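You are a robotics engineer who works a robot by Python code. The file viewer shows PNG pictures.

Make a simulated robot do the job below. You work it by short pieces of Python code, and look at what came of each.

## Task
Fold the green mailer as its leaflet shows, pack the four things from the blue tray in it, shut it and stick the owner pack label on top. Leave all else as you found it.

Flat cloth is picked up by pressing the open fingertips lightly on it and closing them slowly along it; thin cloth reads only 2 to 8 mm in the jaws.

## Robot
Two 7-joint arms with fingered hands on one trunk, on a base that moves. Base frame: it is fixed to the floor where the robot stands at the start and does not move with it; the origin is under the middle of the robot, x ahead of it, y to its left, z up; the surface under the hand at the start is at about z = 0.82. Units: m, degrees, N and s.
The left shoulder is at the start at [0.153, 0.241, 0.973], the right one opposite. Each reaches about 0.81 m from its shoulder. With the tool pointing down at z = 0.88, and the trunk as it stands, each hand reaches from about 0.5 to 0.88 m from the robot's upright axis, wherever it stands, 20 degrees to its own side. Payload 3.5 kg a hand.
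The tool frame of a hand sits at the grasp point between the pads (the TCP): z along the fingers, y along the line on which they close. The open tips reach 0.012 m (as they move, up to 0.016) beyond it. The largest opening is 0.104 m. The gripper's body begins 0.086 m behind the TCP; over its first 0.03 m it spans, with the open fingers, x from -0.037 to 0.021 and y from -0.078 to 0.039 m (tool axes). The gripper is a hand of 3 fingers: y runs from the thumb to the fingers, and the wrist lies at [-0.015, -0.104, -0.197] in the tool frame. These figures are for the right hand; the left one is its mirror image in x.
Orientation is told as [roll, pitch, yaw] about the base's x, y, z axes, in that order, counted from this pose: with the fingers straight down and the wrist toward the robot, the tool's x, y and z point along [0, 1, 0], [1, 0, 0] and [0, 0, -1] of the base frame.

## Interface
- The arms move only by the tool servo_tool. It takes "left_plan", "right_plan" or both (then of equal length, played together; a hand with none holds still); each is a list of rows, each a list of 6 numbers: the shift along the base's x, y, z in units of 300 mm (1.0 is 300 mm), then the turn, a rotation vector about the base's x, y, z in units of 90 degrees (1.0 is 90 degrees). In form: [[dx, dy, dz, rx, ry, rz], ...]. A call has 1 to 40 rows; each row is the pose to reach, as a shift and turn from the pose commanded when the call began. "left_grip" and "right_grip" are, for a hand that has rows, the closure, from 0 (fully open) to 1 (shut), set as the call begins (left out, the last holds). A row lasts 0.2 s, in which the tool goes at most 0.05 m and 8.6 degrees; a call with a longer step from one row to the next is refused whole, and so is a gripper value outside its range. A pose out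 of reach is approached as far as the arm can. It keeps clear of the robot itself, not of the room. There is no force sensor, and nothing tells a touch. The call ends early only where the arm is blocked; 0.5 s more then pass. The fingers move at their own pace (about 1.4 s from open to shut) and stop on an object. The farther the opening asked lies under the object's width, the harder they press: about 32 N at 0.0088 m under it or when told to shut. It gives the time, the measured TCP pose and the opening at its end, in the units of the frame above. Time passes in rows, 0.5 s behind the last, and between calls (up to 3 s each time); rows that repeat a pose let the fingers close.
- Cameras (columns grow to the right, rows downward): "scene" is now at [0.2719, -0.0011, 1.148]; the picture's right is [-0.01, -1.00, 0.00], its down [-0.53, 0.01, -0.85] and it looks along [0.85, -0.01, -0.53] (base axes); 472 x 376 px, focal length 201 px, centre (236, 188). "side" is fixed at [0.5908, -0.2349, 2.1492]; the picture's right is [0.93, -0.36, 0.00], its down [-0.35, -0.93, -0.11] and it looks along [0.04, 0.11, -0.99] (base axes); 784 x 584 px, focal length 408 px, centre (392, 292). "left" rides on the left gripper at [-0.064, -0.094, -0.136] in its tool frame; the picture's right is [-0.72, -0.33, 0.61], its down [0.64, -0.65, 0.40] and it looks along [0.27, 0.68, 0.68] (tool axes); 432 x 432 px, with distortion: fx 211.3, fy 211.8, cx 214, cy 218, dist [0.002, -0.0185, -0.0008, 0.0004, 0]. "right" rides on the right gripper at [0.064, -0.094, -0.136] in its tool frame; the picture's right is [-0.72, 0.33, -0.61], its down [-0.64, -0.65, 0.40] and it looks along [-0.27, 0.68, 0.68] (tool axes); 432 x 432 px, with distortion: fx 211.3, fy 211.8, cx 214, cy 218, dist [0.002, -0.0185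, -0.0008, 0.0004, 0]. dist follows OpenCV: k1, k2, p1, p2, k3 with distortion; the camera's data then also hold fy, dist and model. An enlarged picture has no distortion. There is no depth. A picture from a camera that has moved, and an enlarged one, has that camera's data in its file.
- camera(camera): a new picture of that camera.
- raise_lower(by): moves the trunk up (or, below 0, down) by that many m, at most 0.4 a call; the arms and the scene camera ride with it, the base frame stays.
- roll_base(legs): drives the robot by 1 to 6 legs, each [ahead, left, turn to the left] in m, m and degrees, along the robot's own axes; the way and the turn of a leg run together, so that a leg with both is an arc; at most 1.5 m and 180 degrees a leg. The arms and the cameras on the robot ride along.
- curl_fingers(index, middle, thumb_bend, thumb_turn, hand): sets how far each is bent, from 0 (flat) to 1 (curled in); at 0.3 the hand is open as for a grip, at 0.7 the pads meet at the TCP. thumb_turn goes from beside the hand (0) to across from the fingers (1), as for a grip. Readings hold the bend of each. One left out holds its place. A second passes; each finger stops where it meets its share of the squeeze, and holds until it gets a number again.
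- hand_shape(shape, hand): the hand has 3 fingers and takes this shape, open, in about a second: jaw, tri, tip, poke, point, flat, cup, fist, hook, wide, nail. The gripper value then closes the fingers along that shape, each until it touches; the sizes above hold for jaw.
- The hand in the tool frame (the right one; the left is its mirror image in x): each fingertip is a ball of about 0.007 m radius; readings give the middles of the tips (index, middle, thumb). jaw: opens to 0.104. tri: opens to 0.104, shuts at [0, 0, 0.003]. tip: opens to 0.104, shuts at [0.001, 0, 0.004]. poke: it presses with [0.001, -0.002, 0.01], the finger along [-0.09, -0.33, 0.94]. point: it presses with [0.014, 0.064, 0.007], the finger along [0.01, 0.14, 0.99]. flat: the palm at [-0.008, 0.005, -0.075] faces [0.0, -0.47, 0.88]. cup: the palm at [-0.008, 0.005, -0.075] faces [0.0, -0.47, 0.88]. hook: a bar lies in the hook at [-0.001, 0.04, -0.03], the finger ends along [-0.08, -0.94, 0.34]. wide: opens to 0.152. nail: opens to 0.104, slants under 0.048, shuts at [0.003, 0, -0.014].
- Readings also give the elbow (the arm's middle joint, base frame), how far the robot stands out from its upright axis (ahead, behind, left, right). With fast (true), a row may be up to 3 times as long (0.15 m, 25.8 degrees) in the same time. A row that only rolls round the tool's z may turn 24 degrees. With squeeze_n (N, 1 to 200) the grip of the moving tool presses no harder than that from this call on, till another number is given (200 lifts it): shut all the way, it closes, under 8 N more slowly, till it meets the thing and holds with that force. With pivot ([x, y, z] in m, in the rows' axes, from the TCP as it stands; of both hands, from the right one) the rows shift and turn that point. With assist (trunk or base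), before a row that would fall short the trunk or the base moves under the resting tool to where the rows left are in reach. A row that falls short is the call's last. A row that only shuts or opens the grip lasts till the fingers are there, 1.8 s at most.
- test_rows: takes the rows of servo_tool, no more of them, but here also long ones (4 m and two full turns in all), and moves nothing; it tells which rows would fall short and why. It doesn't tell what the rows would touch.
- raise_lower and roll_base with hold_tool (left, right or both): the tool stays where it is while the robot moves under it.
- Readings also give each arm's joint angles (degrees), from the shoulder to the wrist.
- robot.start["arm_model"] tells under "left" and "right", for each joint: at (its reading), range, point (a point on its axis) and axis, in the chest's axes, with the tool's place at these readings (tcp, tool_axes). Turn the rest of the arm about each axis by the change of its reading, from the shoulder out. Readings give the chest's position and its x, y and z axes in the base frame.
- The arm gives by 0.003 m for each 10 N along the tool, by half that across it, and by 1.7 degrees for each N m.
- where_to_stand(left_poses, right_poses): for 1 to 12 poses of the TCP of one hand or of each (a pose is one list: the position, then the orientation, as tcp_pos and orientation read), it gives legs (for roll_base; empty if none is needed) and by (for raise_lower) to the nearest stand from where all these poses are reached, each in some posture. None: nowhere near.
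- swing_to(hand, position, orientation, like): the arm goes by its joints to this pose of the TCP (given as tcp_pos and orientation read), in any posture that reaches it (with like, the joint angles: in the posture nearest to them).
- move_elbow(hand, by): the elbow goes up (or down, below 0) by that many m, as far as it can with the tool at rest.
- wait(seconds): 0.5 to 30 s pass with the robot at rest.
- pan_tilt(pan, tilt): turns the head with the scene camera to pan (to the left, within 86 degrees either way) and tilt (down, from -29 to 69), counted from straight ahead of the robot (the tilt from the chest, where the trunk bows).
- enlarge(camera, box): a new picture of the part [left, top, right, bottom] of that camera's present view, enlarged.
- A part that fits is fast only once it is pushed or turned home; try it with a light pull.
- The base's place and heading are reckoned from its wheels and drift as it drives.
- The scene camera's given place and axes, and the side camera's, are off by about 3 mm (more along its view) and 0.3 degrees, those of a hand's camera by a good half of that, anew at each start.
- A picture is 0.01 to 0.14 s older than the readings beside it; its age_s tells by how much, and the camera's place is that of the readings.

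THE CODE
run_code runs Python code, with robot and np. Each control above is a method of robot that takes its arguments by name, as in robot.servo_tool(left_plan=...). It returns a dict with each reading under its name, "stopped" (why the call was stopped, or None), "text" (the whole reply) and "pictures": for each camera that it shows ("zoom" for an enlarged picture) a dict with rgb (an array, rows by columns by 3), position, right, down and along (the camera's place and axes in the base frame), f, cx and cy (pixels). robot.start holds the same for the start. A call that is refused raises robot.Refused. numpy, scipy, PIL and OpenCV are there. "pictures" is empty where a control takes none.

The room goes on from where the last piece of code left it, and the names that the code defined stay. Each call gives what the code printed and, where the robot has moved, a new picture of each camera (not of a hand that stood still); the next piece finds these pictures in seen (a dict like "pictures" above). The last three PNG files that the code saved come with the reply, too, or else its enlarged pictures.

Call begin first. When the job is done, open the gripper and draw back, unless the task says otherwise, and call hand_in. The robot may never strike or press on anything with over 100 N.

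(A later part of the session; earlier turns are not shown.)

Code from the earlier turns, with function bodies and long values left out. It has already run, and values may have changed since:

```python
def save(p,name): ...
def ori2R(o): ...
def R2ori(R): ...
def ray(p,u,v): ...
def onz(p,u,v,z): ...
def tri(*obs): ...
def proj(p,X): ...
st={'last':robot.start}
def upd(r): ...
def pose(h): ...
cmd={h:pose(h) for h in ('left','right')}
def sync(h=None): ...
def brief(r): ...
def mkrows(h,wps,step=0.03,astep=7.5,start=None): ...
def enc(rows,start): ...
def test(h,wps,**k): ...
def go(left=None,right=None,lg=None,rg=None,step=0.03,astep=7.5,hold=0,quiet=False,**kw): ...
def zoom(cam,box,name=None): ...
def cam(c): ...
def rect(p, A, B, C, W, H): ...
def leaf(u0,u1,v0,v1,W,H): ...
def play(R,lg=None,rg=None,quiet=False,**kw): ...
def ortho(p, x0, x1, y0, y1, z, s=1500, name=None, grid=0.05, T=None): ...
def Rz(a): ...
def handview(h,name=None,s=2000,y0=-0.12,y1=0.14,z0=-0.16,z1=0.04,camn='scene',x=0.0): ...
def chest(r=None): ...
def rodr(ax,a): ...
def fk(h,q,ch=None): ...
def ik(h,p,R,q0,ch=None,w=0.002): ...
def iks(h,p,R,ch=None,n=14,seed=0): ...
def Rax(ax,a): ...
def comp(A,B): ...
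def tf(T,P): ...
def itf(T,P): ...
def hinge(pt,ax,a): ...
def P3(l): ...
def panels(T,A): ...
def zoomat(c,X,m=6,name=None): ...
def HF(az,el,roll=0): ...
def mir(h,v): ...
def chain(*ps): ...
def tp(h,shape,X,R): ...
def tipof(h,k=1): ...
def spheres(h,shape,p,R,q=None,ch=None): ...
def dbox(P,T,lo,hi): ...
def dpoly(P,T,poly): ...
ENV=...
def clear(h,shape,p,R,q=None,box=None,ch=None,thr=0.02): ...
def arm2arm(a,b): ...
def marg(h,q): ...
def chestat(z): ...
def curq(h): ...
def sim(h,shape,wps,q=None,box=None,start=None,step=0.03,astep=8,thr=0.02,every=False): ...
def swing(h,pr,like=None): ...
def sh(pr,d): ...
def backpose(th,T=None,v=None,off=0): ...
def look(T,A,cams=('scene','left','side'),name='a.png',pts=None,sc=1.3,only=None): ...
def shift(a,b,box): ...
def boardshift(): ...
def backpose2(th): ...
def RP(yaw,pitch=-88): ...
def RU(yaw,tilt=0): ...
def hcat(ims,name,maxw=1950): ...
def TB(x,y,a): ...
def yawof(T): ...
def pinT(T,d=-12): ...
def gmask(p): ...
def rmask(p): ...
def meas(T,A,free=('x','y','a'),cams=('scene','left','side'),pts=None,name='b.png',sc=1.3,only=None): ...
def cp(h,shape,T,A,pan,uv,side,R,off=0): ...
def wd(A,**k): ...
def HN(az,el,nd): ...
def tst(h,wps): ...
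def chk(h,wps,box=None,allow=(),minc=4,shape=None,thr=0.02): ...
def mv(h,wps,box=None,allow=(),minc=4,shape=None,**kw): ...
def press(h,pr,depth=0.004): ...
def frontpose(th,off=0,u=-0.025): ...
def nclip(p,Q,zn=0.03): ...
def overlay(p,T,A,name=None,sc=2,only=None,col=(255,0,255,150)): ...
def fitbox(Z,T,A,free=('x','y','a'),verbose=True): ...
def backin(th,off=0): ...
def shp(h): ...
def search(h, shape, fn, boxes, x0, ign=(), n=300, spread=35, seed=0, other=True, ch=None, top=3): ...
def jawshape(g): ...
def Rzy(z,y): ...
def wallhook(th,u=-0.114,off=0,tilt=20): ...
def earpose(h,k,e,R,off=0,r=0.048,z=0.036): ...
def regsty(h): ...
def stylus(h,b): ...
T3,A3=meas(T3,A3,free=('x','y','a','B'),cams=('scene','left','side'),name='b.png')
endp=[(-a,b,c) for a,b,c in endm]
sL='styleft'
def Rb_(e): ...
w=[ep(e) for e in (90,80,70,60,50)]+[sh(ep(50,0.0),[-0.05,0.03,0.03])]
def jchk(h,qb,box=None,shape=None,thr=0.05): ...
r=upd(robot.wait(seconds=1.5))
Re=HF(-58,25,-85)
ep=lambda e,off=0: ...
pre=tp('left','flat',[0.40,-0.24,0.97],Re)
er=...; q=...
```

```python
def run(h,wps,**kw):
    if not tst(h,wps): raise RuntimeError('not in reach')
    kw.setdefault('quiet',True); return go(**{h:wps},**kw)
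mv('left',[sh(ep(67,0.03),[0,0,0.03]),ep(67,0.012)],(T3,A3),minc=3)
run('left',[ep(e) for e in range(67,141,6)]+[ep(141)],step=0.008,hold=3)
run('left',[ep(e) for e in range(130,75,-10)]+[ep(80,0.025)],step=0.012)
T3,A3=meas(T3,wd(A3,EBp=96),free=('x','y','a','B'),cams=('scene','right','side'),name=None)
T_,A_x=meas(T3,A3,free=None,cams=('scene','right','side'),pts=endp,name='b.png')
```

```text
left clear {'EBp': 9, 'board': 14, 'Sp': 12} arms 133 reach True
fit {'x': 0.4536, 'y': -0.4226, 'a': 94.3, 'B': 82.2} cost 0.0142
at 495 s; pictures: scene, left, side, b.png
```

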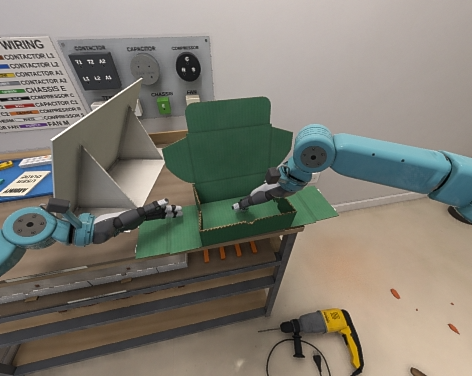

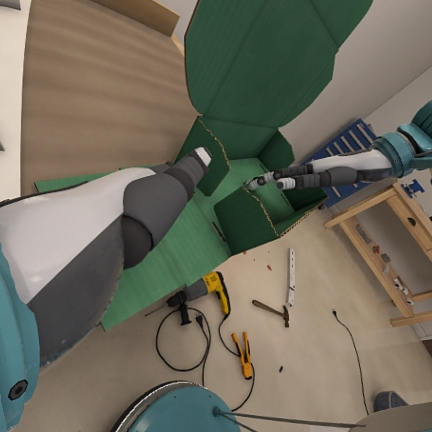

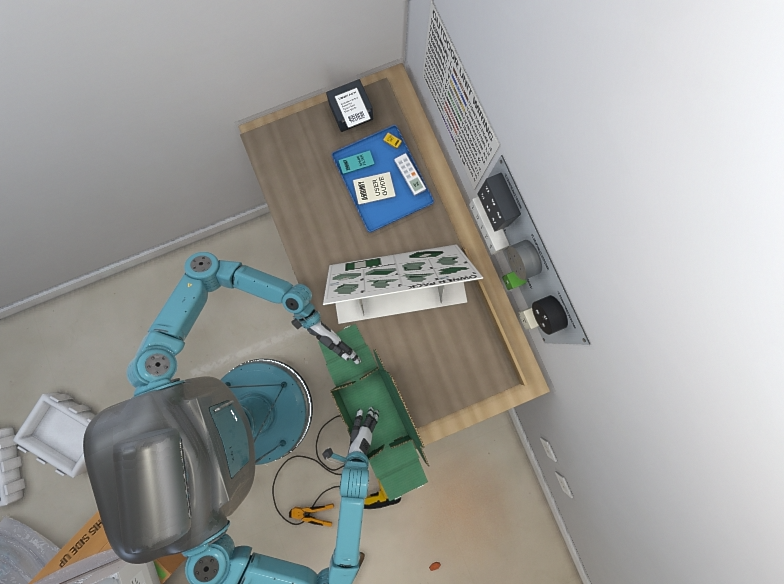

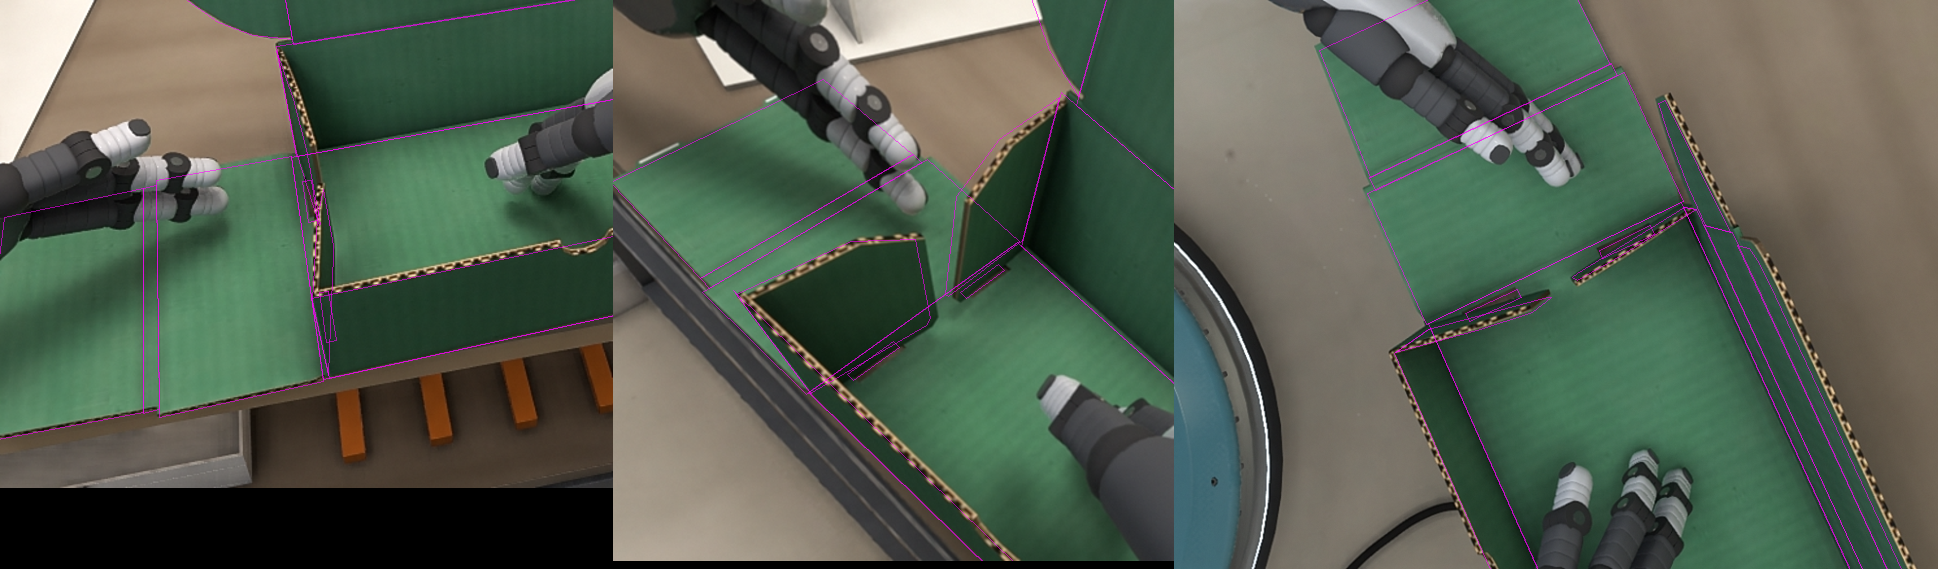

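```python
A3.update(EBp=100.,EFp=101.,F=83.)
def side1(h,S_,I_,v,R,d=0.05,off=0):
    n='p' if h=='left' else 'm'; s=1 if h=='left' else -1
    A=wd(A3,**{'S'+n:S_,'I'+n:I_}); return cp(h,'flat',T3,A,'I'+n,(s*(0.197+d),v),-1,R,off),A
key=np.array([(0,0,.058,-35,-12,0),(8,6,.058,-35,-12,0),(20,15,.05,-40,-10,0),(45,28,.035,-55,-2,0),(70,32,.025,-65,8,0),(90,33,.02,-68,15,0),(91,60,.02,-68,25,0),(91,100,.02,-68,38,0)])
def kp(t,h='left',off=0):
    k=[np.interp(t,np.arange(len(key)),key[:,j]) for j in range(6)]
    return side1(h,k[0],k[1],k[2],HF(*k[3:]),off=off)
hp2=cp('right','flat',T3,{},'base',(0.02,0.0),1,HN(60,52,[-0.7,-0.3,-0.5]),-0.0005)
q=np.array([10,40,0,100,120,-30,0.]); print(iks('left',*kp(0)[0],n=8)[:4])
for t in range(len(key)):
    pr,A=kp(t); q,er=ik('left',*pr,q); print(t,q.round(0),round(er,2),clear('left','flat',*pr,q,box=(T3,A),thr=0.025),clear('right','flat',*hp2,box=(T3,A),thr=0.02),arm2arm(spheres('left','flat',*pr,q),spheres('right','flat',*hp2)))
Zq=zoomat('side',np.array([[0.33,-0.33,0.83],[0.45,-0.12,0.83],[0.33,-0.12,0.83],[0.45,-0.33,0.83]])); ortho(Zq,0.33,0.45,-0.33,-0.12,0.833,s=4000,name='a.png',grid=0.01)
```

```text
[(23.0, array([-18.,  21.,   2., 121., -90.,  27., 106.]), array([-0.12,  0.01,  0.85])), (23.0, array([-16.,  43., -14., 121., -46.,   4.,  73.]), array([-0.08,  0.11,  0.89])), (23.0, array([-14.,  46., -18., 121.,  19.,   3.,  10.]), array([-0.07,  0.12,  0.9 ])), (16.0, array([  75.,   64., -131.,  121.,  101.,   55.,  -45.]), array([0.13, 0.17, 1.01]))]
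0 [-18.  28.  -3. 121.  95. -19. -75.] 0.0 {'table': 2, 'board': -3, 'Ip': 0} {'table': 16, 'board': 2, 'base': 0, 'F': 18} 202
1 [-19.  29.  -1. 125.  84. -20. -63.] 0.0 {'table': 24, 'board': 9, 'Ip': 0} {'table': 16, 'board': 2, 'base': 0, 'F': 18} 198
2 [-14.  32.   2. 130.  76. -30. -47.] 0.0 {'Ip': 0} {'table': 16, 'board': 2, 'base': 0, 'F': 18} 184
3 [  9.  42.  -3. 130.  78. -50. -31.] 0.0 {'Ip': -1} {'table': 16, 'board': 2, 'base': 0, 'F': 18} 149
4 [ 35.  40. -16. 125.  78. -69. -21.] 0.0 {'Ip': 0} {'table': 16, 'board': 2, 'base': 0, 'F': 18} 109
5 [ 48.  33. -26. 121.  72. -78. -14.] 0.0 {'Ip': 0} {'table': 16, 'board': 2, 'base': 0, 'F': 18} 74
6 [ 58.  28. -33. 118.  68. -88.  -7.] 0.0 {'Ip': 0} {'table': 16, 'board': 2, 'base': 0, 'F': 18} 48
7 [ 66.  22. -41. 111.  65. -98.  -3.] 0.0 {'Ip': 0} {'table': 16, 'board': 2, 'base': 0, 'F': 18, 'Ip': 1} 17
at 495 s; pictures: a.png
```

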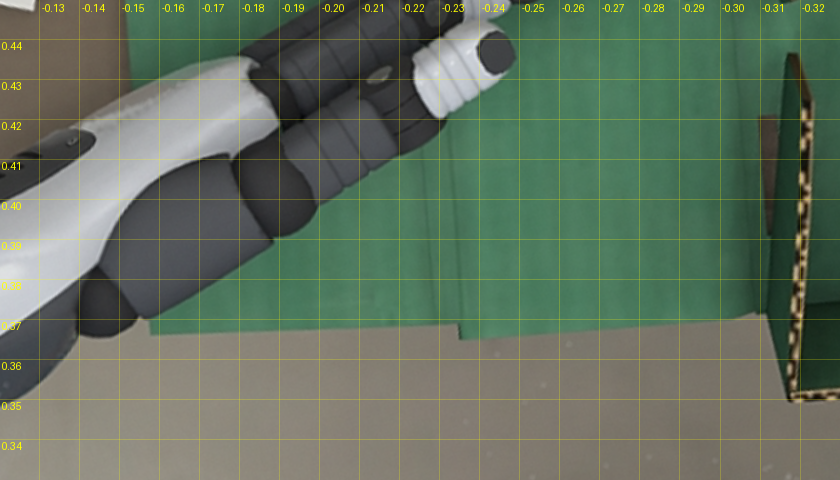

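```python
def side1(h,S_,I_,v,R,s_=0.247,off=0):
    n='p' if h=='left' else 'm'; s=1 if h=='left' else -1
    A=wd(A3,**{'S'+n:S_,'I'+n:I_}); pan='S' if s_<0.19 else ('R' if s_<0.197 else 'I')
    return cp(h,'flat',T3,A,pan+n,(s*s_,v),-1,R,off),A
key=np.array([(0,0,.064,-30,-12,0,.178),(10,0,.063,-30,-12,0,.178),(22,0,.045,-40,-10,0,.185),(45,25,.035,-55,-2,0,.24),(70,32,.025,-65,8,0,.247),(90,33,.02,-68,15,0,.247),(91,60,.02,-68,25,0,.247),(91,100,.02,-68,38,0,.247)])
def kp(t,h='left',off=0):
    k=[np.interp(t,np.arange(len(key)),key[:,j]) for j in range(7)]
    return side1(h,k[0],k[1],k[2],HF(*k[3:6]),s_=k[6],off=off)
hp2=cp('right','flat',T3,{},'base',(0.008,0.0),1,HN(60,52,[-0.7,-0.3,-0.5]),-0.0005)
w=[sh(cmd['left'],[-0.05,0.03,0.05]),tp('left','flat',[0.34,-0.19,0.89],HF(-50,5,-40)),sh(kp(0)[0],[-0.04,0.02,0.0]),sh(kp(0)[0],[-0.02,0,-0.015])]
mv('left',w,(T3,A3)); brief(st['last'])
mv('right',[sh(cmd['right'],[0,0,0.024]),sh(hp2,[0,0,0.015])],(T3,A3),allow=('base','board'))
press('right',hp2,0.010)
Zq=zoomat('side',np.array([[0.33,-0.33,0.83],[0.45,-0.10,0.83],[0.33,-0.10,0.83],[0.45,-0.33,0.83]])); ortho(Zq,0.33,0.45,-0.33,-0.10,0.833,s=4000,name='a.png',grid=0.01)
print(tipof('left'),tst('left',[kp(t)[0] for t in np.linspace(0,7,29)]))
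```

```text
left clear {'Sp': 17, 'board': 20} arms 136 reach True
t=500.1 stopped=None
 left [ 0.297  -0.2275  0.722 ] [  0. -43. -30.] w=0.0960 q=[-18.9  22.9 -19.3 122.6  31.2  -5.5 -23.5]
 right [ 0.364  -0.4543  0.8725] [20.2 25.1 21.4] w=0.0964 q=[ 91.   46.4 -79.5 110.4  86.3 -73.9  52. ]
right clear {'board': 13, 'base': 11} arms 168 reach True
right err [-0.0044 -0.0014 -0.0036] 1.9
right err [-0.0029  0.0014  0.0033] 1.6
right pressed: tip [ 0.4538 -0.4099  0.8405] rot err 1.6
[ 0.357  -0.2509  0.812 ] True
at 504 s; pictures: scene, right, left, side, a.png
```

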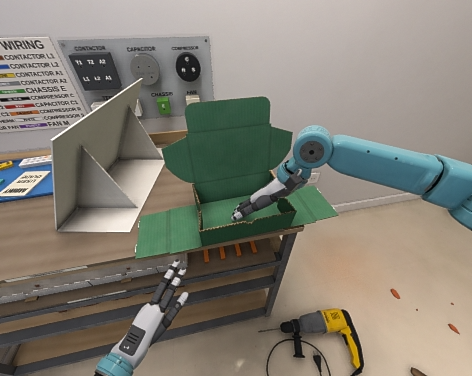

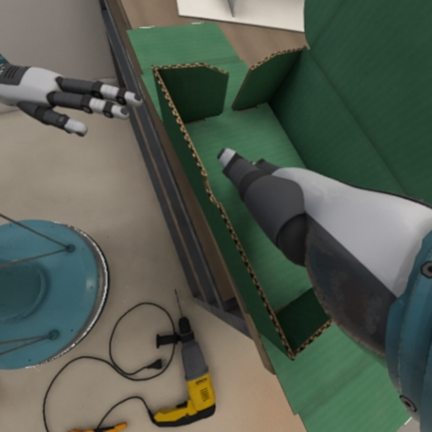

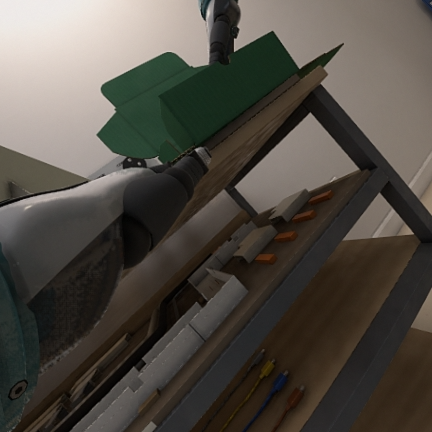

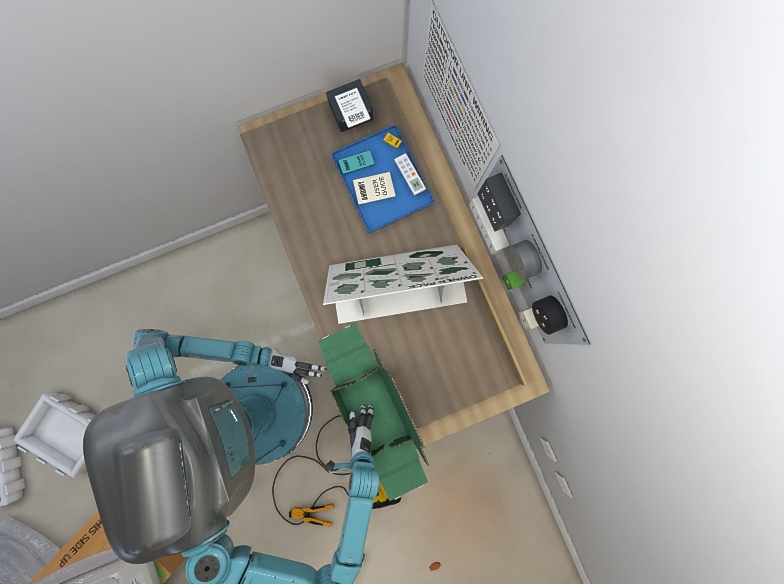

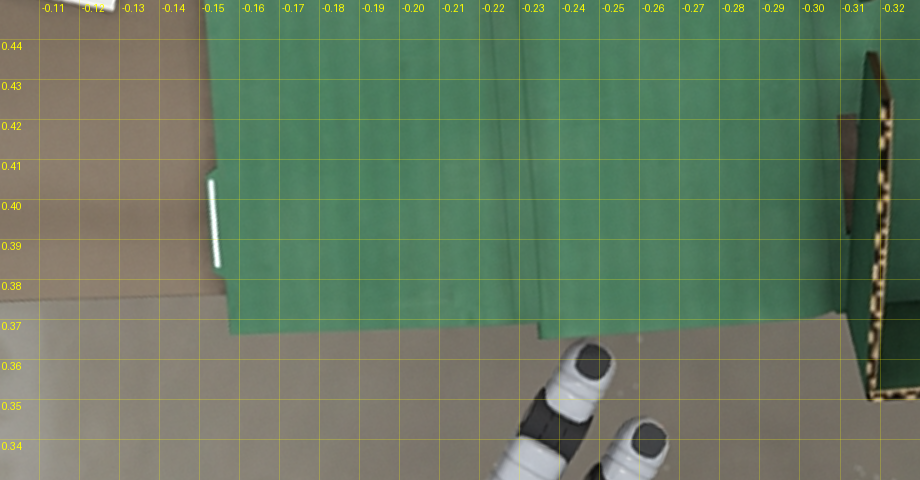

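```python
TT=(np.array([0.386,-0.584,0.]),Rz(1.3)); ENV['board']=(TT,(0,0.055,0.8),(0.54,1.17,0.832))
key=np.array([(0,0,.0705,-30,-12,0,.178),(12,0,.069,-30,-12,0,.178),(19,0,.062,-32,-12,0,.178),(27,0,.045,-40,-10,0,.185),(45,25,.035,-55,-2,0,.24),(70,32,.025,-65,8,0,.247),(90,33,.02,-68,15,0,.247),(91,60,.02,-68,25,0,.247),(91,100,.02,-68,38,0,.247)])
run('left',[kp(0,off=0.006)[0]],step=0.005); print(tipof('left'))
run('left',[kp(t)[0] for t in np.linspace(0,4,17)],step=0.006); brief(st['last'])
endp2=[(.28,-.09,0),(.0,-.09,0),(.28,.09,0),(.0,.09,0),(.2,-.09,.15),(.03,.09,.15)]
T_,A_x=meas(T3,kp(4)[1],free=None,cams=('scene','right','side'),pts=endp2,name='b.png')
```

```text
[ 0.3694 -0.2509  0.8197]
t=512.4 stopped=None
 left [ 0.3504 -0.172   0.8533] [  0.2 -33.  -55. ] w=0.0960 q=[ 20.3  67.7 -28.6 129.5  82.1 -21.  -23.6]
 right [ 0.3694 -0.4688  0.8636] [18.7 21.1 43.3] w=0.0964 q=[ 88.4  45.3 -76.9 104.6  91.5 -75.   22.8]
at 512 s; pictures: scene, right, left, side, b.png
```

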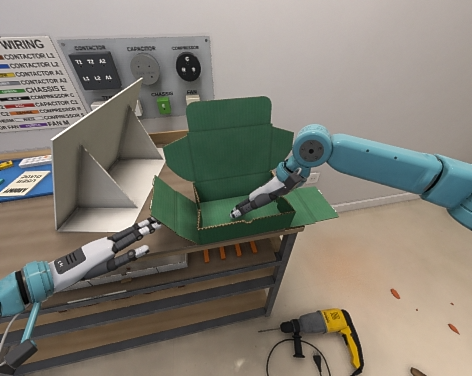

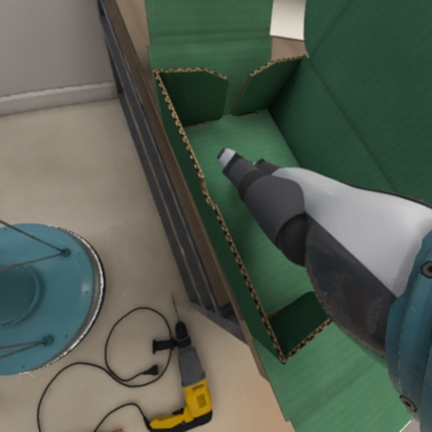

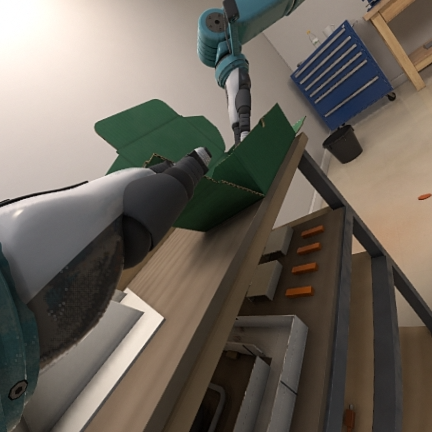

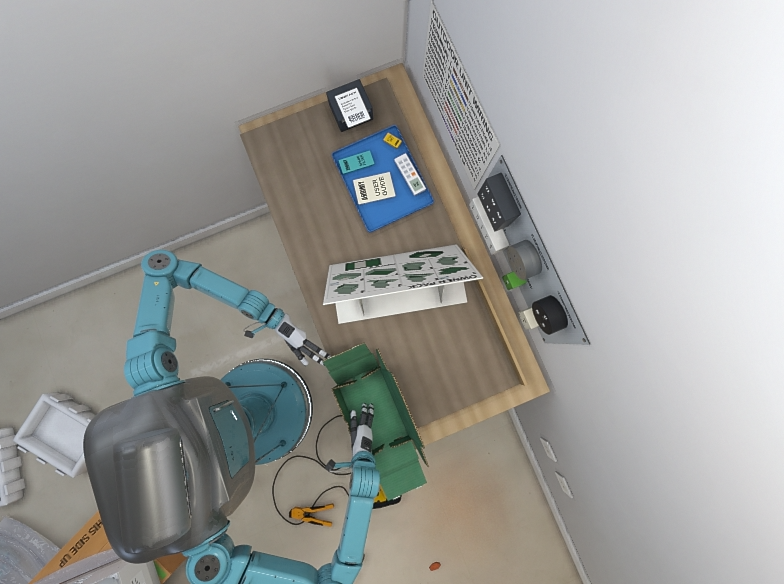

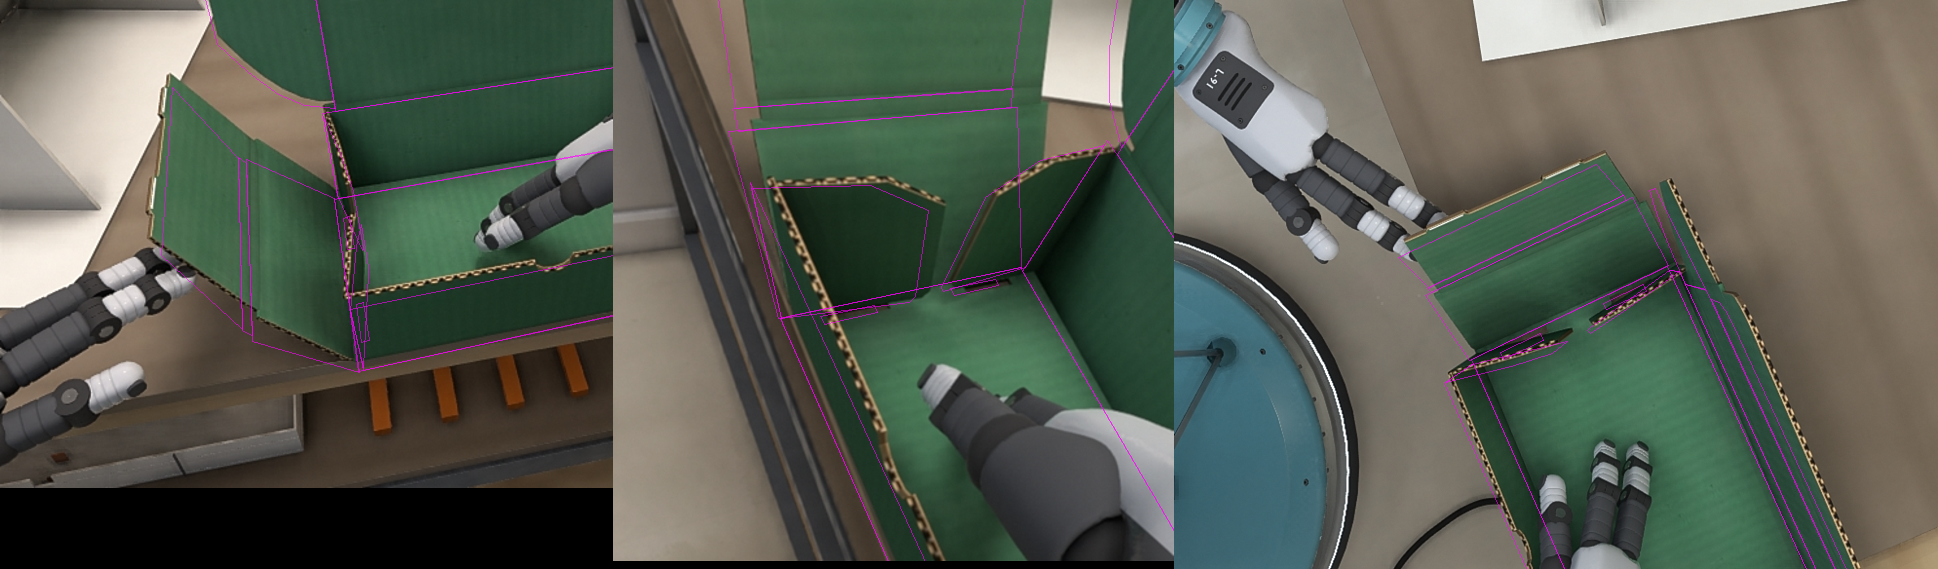

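```python
T3,A_x=meas(T3,wd(A3,Sp=53,Ip=3),free=('x','y','a','Sp','Ip','B'),cams=('scene','left','right','side'),name=None)
key[4,:2]=(53,3); key[5,:2]=(72,5); key[6,:2]=(90,8); key[7,:2]=(91,50)
run('left',[kp(t)[0] for t in np.linspace(4.25,6,8)],step=0.008,hold=1)
T3,A_x=meas(T3,wd(A3,Sp=90,Ip=8),free=('x','y','a','B'),cams=('scene','left','right','side'),name=None)
T_,A_x=meas(T3,A_x,free=None,cams=('scene','right','side'),pts=endp2,name='b.png')
```

```text
fit {'x': 0.4556, 'y': -0.422, 'a': 92.9, 'Sp': 54.4, 'Ip': 6.9, 'B': 81.4} cost 0.0218
fit {'x': 0.4571, 'y': -0.4216, 'a': 92.6, 'B': 82.3} cost 0.0155
at 516 s; pictures: scene, left, side, b.png
```

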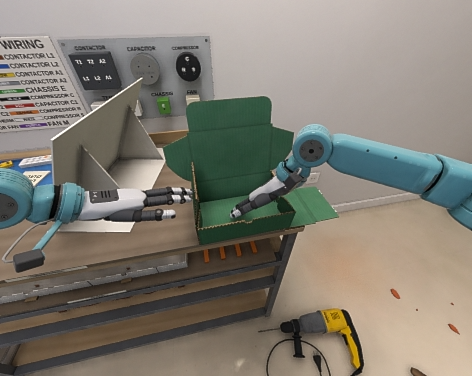

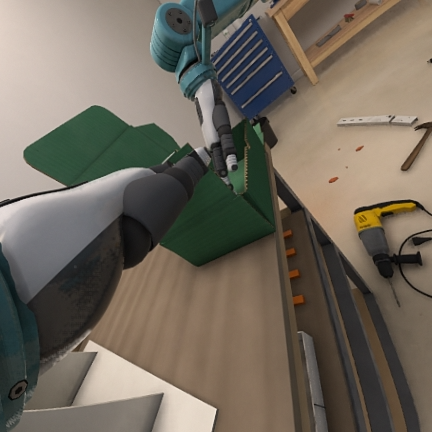

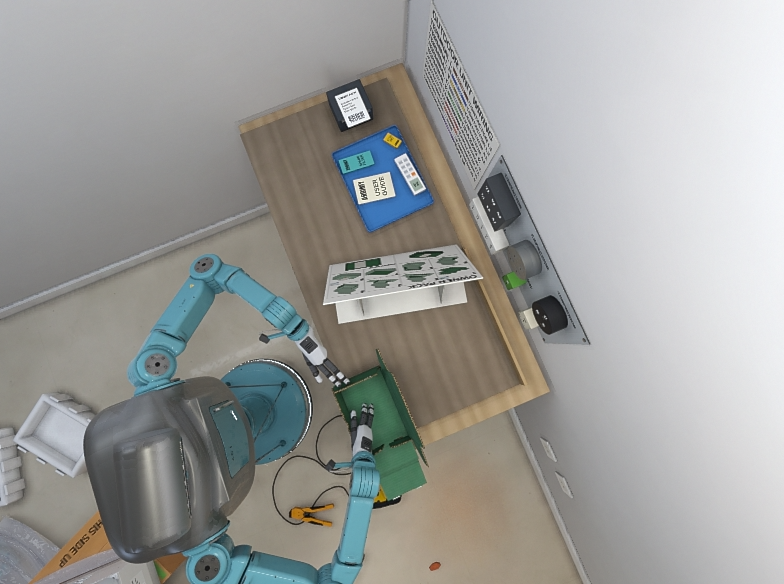

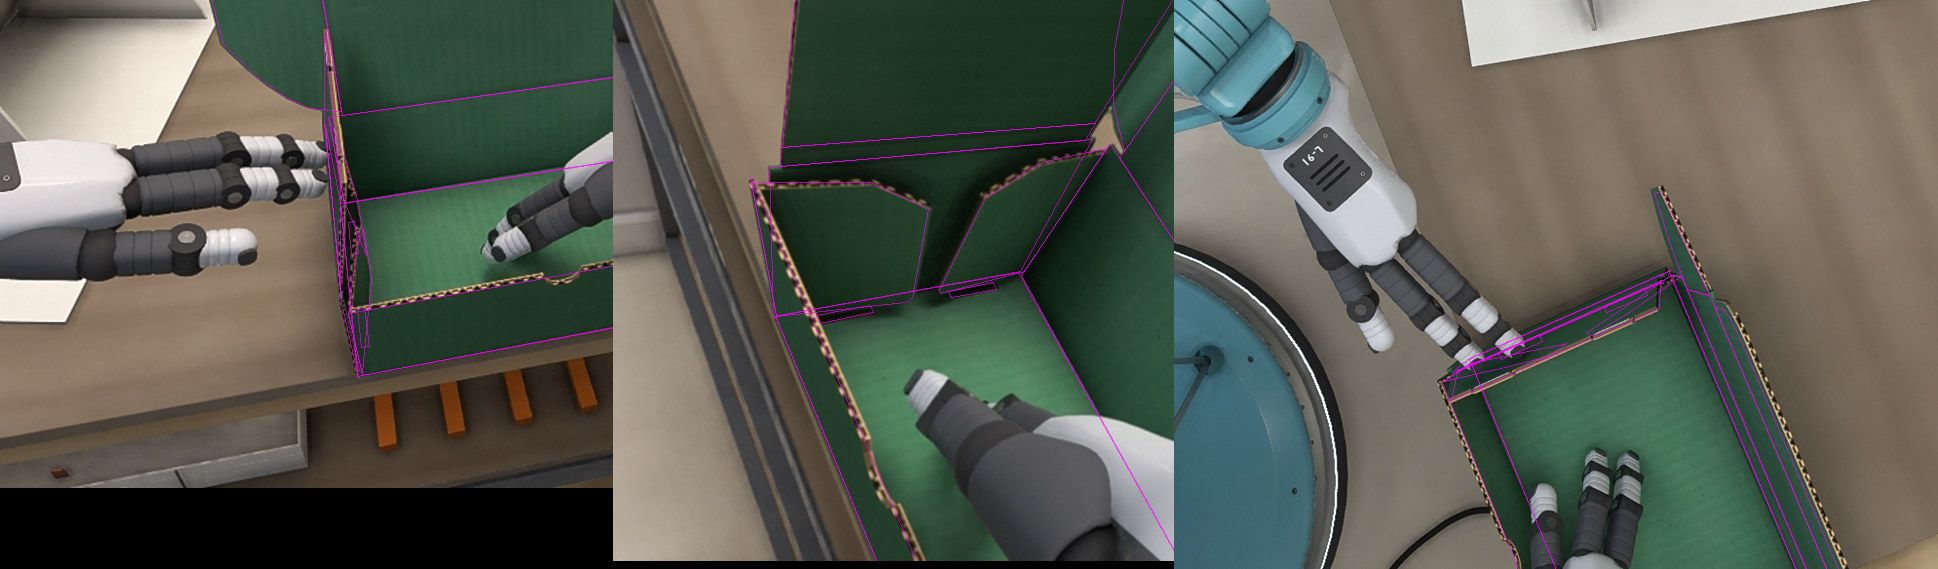

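```python
key[8,:2]=(91,92)
print(clear('right','flat',*pose('right'),box=(T3,kp(8)[1])),arm2arm(spheres('left','flat',*kp(8)[0]),spheres('right','flat',*pose('right'))))
run('left',[kp(t)[0] for t in np.linspace(6.1,8,14)],step=0.008,hold=2); brief(st['last'])
T3,A_x=meas(T3,wd(A3,Sp=91,Ip=92),free=('x','y','a','B'),cams=('scene','left','right','side'),name=None)
T_,A_x=meas(T3,A_x,free=None,cams=('scene','right','left'),pts=[(.16,-.09,0),(.0,-.09,0),(.16,.09,0),(.0,.09,0),(.16,-.09,.1),(.0,.09,.1),(.16,.09,.1)],name='b.png')
```

```text
{'table': 15, 'board': 1, 'base': -1, 'F': 14, 'Ip': 12} 31
t=520.0 stopped=None
 left [ 0.3846 -0.2659  0.9104] [  0.    6.5 -67.6] w=0.0001 q=[ 77.3  30.8 -55.  110.6  74.2 -86.    1.6]
 right [ 0.3692 -0.4692  0.8638] [18.8 21.1 43.4] w=0.0964 q=[ 88.4  45.4 -76.9 104.7  91.5 -75.   22.9]
fit {'x': 0.4566, 'y': -0.4218, 'a': 92.6, 'B': 82.3} cost 0.0139
at 520 s; pictures: scene, left, side, b.png
```

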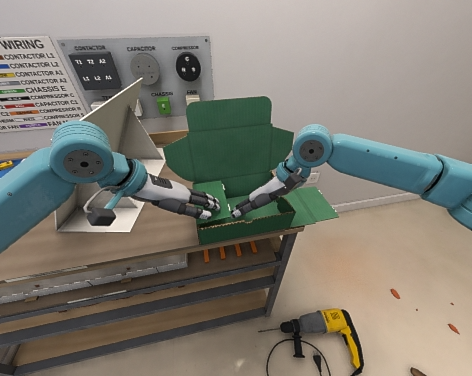

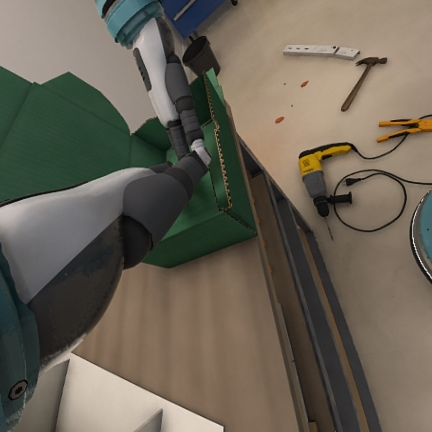

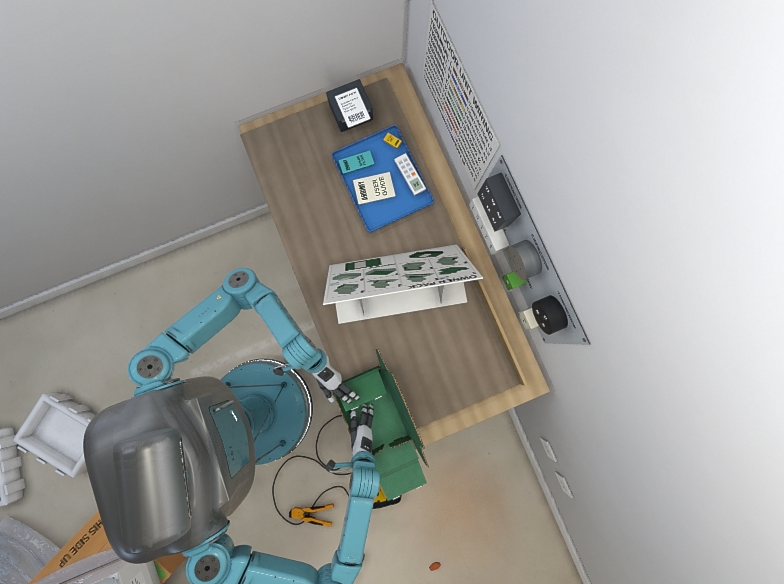

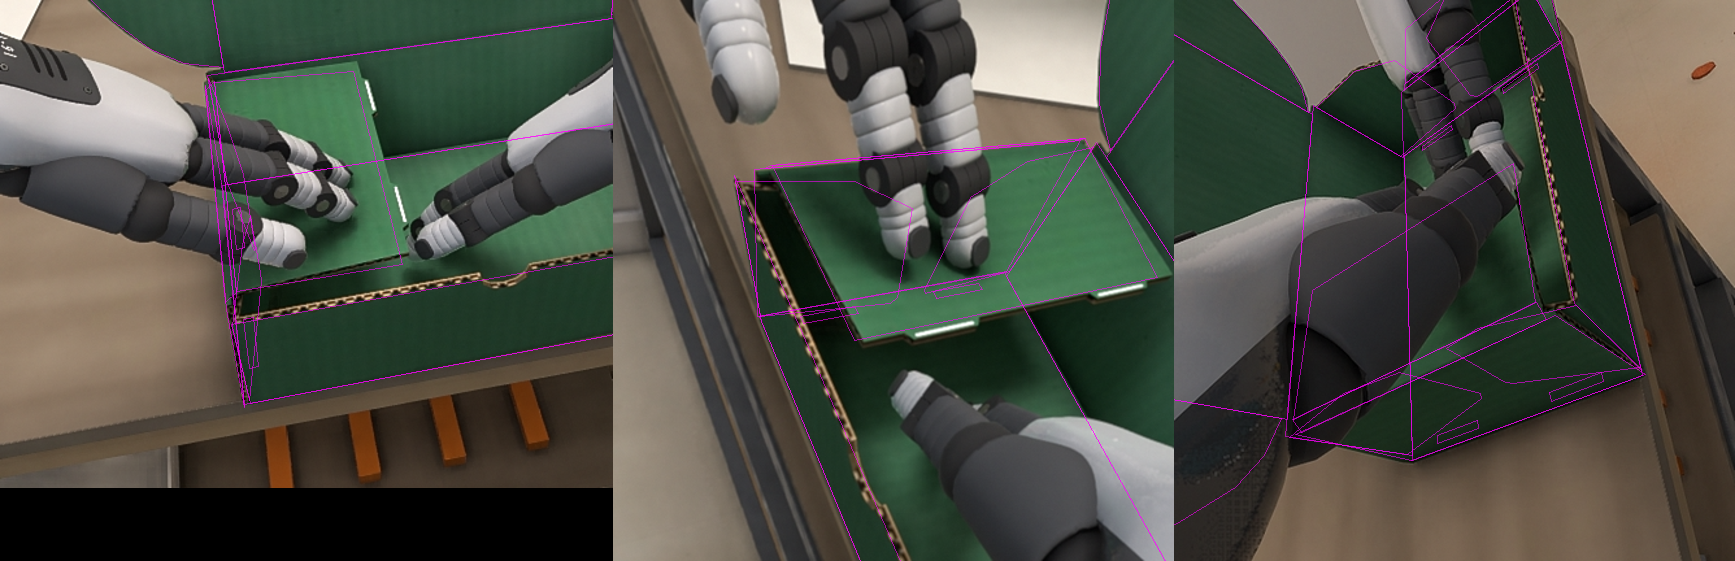

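```python
run('left',[kp(t)[0] for t in np.linspace(7.8,4.6,12)],step=0.012)
mv('left',[sh(cmd['left'],[-0.07,0.03,0.02])],None)
T3,A3=meas(T3,wd(A3,Sp=60,Ip=45),free=('x','y','a','Sp','Ip'),cams=('scene','left','right','side'),name=None)
T_,A_x=meas(T3,A3,free=None,cams=('scene','right','left'),pts=endp2,name='b.png')
```

```text
left clear {} arms 153 reach True
fit {'x': 0.4566, 'y': -0.4215, 'a': 92.6, 'Sp': 66.9, 'Ip': 45.0} cost 0.0301
at 525 s; pictures: scene, left, side, b.png
```

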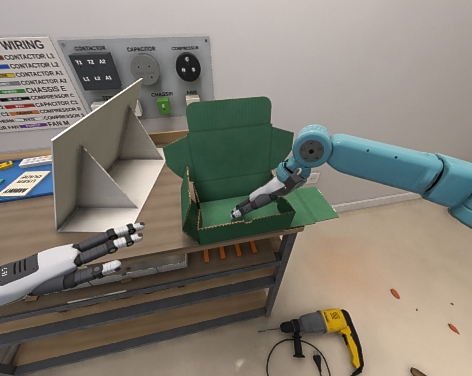

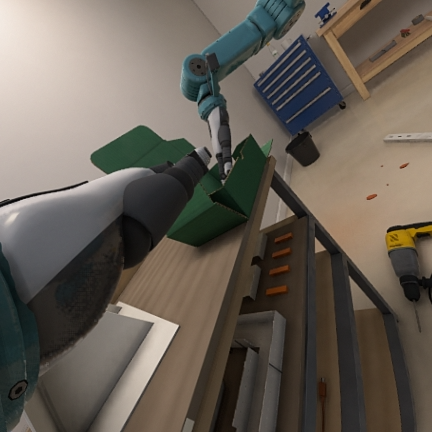

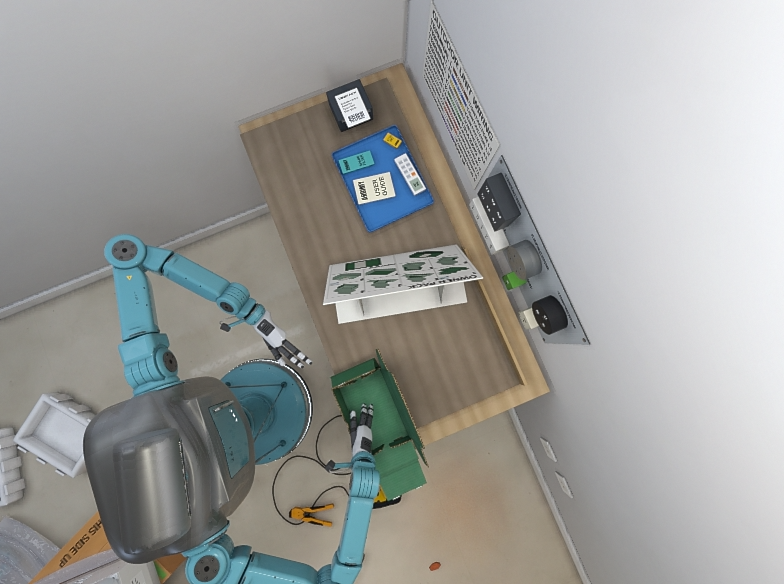

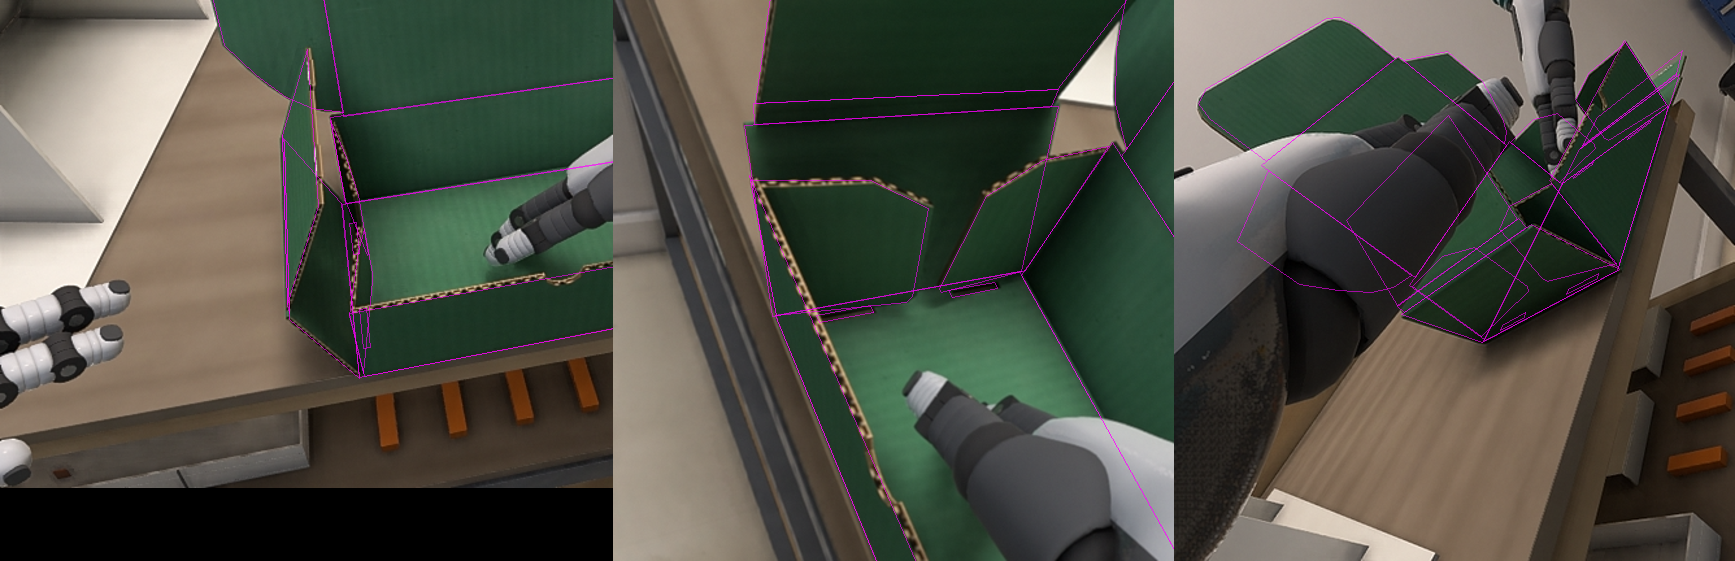

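```python
A3['Ip']=47.
def rollpose(h,S_,I_,tilt=None,zt=None,Dc=None,yawoff=10,v=0.005,d=0.05,off=0,ut=0.1265):
    n='p' if h=='left' else 'm'; s=1 if h=='left' else -1
    A=wd(A3,**{'S'+n:S_,'I'+n:I_}); Tk=panels((np.zeros(3),np.eye(3)),A)['I'+n][0]
    Pf=tf(Tk,[s*(0.197+d),v,-(0.0085+off)]); cy=np.cos(np.radians(yawoff))
    if zt is not None:
        du=(ut-s*Pf[0])/cy; dz=Pf[2]-zt; Dc=np.hypot(du,dz); tilt=np.degrees(np.arctan2(dz,du))
    hd=np.array([-s*cy,-np.sin(np.radians(yawoff)),0]); t=np.radians(tilt)
    y=hd*np.cos(t)+np.array([0,0,np.sin(t)]); z=hd*np.sin(t)-np.array([0,0,np.cos(t)])
    R=T3[1]@Rzy(z,y); g=float(np.clip((0.118-Dc)/0.104,0,1))
    p=tf(T3,Pf)-R@np.array([0,Dc/2,0.004])
    return (p,R),g,A,tilt
seq=[dict(S_=67,I_=47,tilt=42,Dc=0.07,yawoff=28,off=0.01),dict(S_=67,I_=47,tilt=42,Dc=0.07,yawoff=28),dict(S_=80,I_=49,tilt=38,Dc=0.07,yawoff=25),dict(S_=91,I_=52,tilt=33,Dc=0.07,yawoff=20),dict(S_=91,I_=72,tilt=26,Dc=0.07,yawoff=15),dict(S_=91,I_=90,tilt=20,Dc=0.07,yawoff=12)]
seq2=[dict(S_=91,I_=I_,zt=zt,yawoff=yo) for I_,zt,yo in [(105,0.055,10),(120,0.047,8),(135,0.040,6),(150,0.032,5),(165,0.027,4),(180,0.022,3)]]
hp3=cp('right','flat',T3,{},'base',(-0.035,0.0),1,HN(55,52,[-0.7,-0.3,-0.5]),-0.0005)
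q=np.array([70,30,-50,100,70,-80,0.])
for k in seq+seq2:
    pr,g,A,tl=rollpose('left',**k); Jn=jawshape(g); q,er=ik('left',*pr,q)
    print(k['S_'],k['I_'],'g %.2f tilt %.0f'%(g,tl),q.round(0),round(er,2),clear('left',Jn,*pr,q,box=(T3,A),thr=0.03),arm2arm(spheres('left',Jn,*pr,q),spheres('right','flat',*hp3)))
print(clear('right','flat',*hp3,box=(T3,A3)))
```

```text
67 47 g 0.46 tilt 42 [ 40.  39. -25. 118.  78. -43. -23.] 0.0 {'Ip': 8} 161
67 47 g 0.46 tilt 42 [ 40.  37. -27. 118.  76. -43. -22.] 0.0 {'Sp': 27, 'Rp': 26, 'Ip': -2} 151
80 49 g 0.46 tilt 38 [ 47.  33. -31. 115.  73. -48. -18.] 0.0 {'Sp': 18, 'Rp': 17, 'Ip': -1} 125
91 52 g 0.46 tilt 33 [ 53.  29. -35. 110.  75. -54. -20.] 0.0 {'EFp': 23, 'Sp': 11, 'Rp': 11, 'Ip': -1} 100
91 72 g 0.46 tilt 26 [ 59.  26. -39. 103.  78. -62. -23.] 0.0 {'EFp': 16, 'Sp': 4, 'Rp': 4, 'Ip': 0} 85
91 90 g 0.46 tilt 20 [ 63.  24. -42.  99.  78. -66. -25.] 0.0 {'EFp': 14, 'Sp': 1, 'Rp': 4, 'Ip': 0} 76
91 105 g 0.47 tilt 13 [ 67.  22. -46.  95.  77. -71. -25.] 0.0 {'EFp': 15, 'EBp': 30, 'Sp': 2, 'Rp': 6, 'Ip': -1} 73
91 120 g 0.51 tilt 9 [ 70.  21. -48.  92.  77. -74. -26.] 0.0 {'EFp': 16, 'EBp': 27, 'Sp': 2, 'Rp': 6, 'Ip': -1} 75
91 135 g 0.58 tilt 5 [ 72.  19. -50.  88.  77. -77. -28.] 0.0 {'EFp': 16, 'EBp': 24, 'Sp': 2, 'Rp': 7, 'Ip': -1} 77
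91 150 g 0.66 tilt 3 [ 72.  19. -51.  87.  77. -78. -30.] 0.0 {'board': 27, 'base': 26, 'EFp': 16, 'EBp': 16, 'Sp': 2, 'Rp': 9, 'Ip': -1} 81
91 165 g 0.77 tilt -0 [ 73.  18. -52.  85.  76. -80. -30.] 0.0 {'board': 20, 'base': 18, 'EFp': 5, 'EBp': 5, 'Sp': 2, 'Rp': 11, 'Ip': -1} 86
91 180 g 0.89 tilt 1 [ 72.  19. -52.  85.  77. -80. -33.] 0.0 {'table': 30, 'board': 16, 'base': 14, 'EFp': -7, 'EBp': -6, 'Sp': 2, 'Rp': 14, 'Ip': -1} 93
{'table': 16, 'board': 2, 'base': 0, 'F': 15}
at 525 s; pictures: none, as the robot has not moved
```

```python
mv('right',[sh(cmd['right'],[0,0,0.024]),sh(hp3,[0,0,0.015])],(T3,A3),allow=('base','board'))
press('right',hp3,0.010)
r=upd(robot.hand_shape(shape='jaw',hand='left'))
pr0,g0,_,_=rollpose('left',**seq[0]); Jn=jawshape(g0)
mv('left',[sh(pr0,[-0.06,0.03,0.02])],(T3,A3),shape='jaw',lg=g0,squeeze_n=15)
mv('left',[pr0],(T3,A3),shape=Jn); print(st['last']['left_fingertips'],st['last']['left_elbow'])
run('left',[rollpose('left',**k)[0] for k in seq[1:]],step=0.007,astep=3); brief(st['last']); print(st['last']['left_fingertips'])
endp3=[(.16,-.09,0),(.0,-.09,0),(.16,.09,0),(.0,.09,0),(.16,-.09,.1),(.0,.09,.1),(.16,.09,.1)]
T3,A_x=meas(T3,wd(A3,Sp=91,Ip=90),free=('x','y','a'),cams=('scene','left','right','side'),name=None)
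T_,A_x=meas(T3,A_x,free=None,cams=('scene','right','left'),pts=endp3,name='b.png')
```

```text
right clear {'table': 18, 'board': 4, 'base': 2, 'F': 16} arms 189 reach True
right err [-0.0038  0.0009 -0.0055] 1.6
right err [-0.0031  0.0005 -0.0031] 1.0
right err [-0.0027  0.0013  0.0048] 1.5
right pressed: tip [ 0.4587 -0.4519  0.8405] rot err 1.5
left clear {} arms 188 reach True
left clear {'Ip': 8} arms 160 reach True
left err [-0.0009 -0.003  -0.001 ] 0.4
[[-0.0063, 0.0354, 0.0027], [0.0105, 0.0349, 0.004], [0.0, -0.0366, 0.0026]] [0.1421, 0.1082, 0.9271]
t=536.1 stopped=None
 left [ 0.4402 -0.3272  0.9095] [  0.2 -20.1 -75.7] w=0.0569 q=[ 68.3  28.4 -49.9  98.9  82.5 -60.3 -23.5]
 right [ 0.3695 -0.5085  0.8633] [16.2 20.7 40.8] w=0.0964 q=[ 88.   51.4 -76.6 107.3  90.6 -74.7  20.9]
[[-0.0063, 0.0354, 0.0027], [0.0105, 0.0349, 0.004], [0.0, -0.0366, 0.0026]]
fit {'x': 0.4572, 'y': -0.4218, 'a': 93.0} cost 0.0237
at 536 s; pictures: scene, right, left, side, b.png
```

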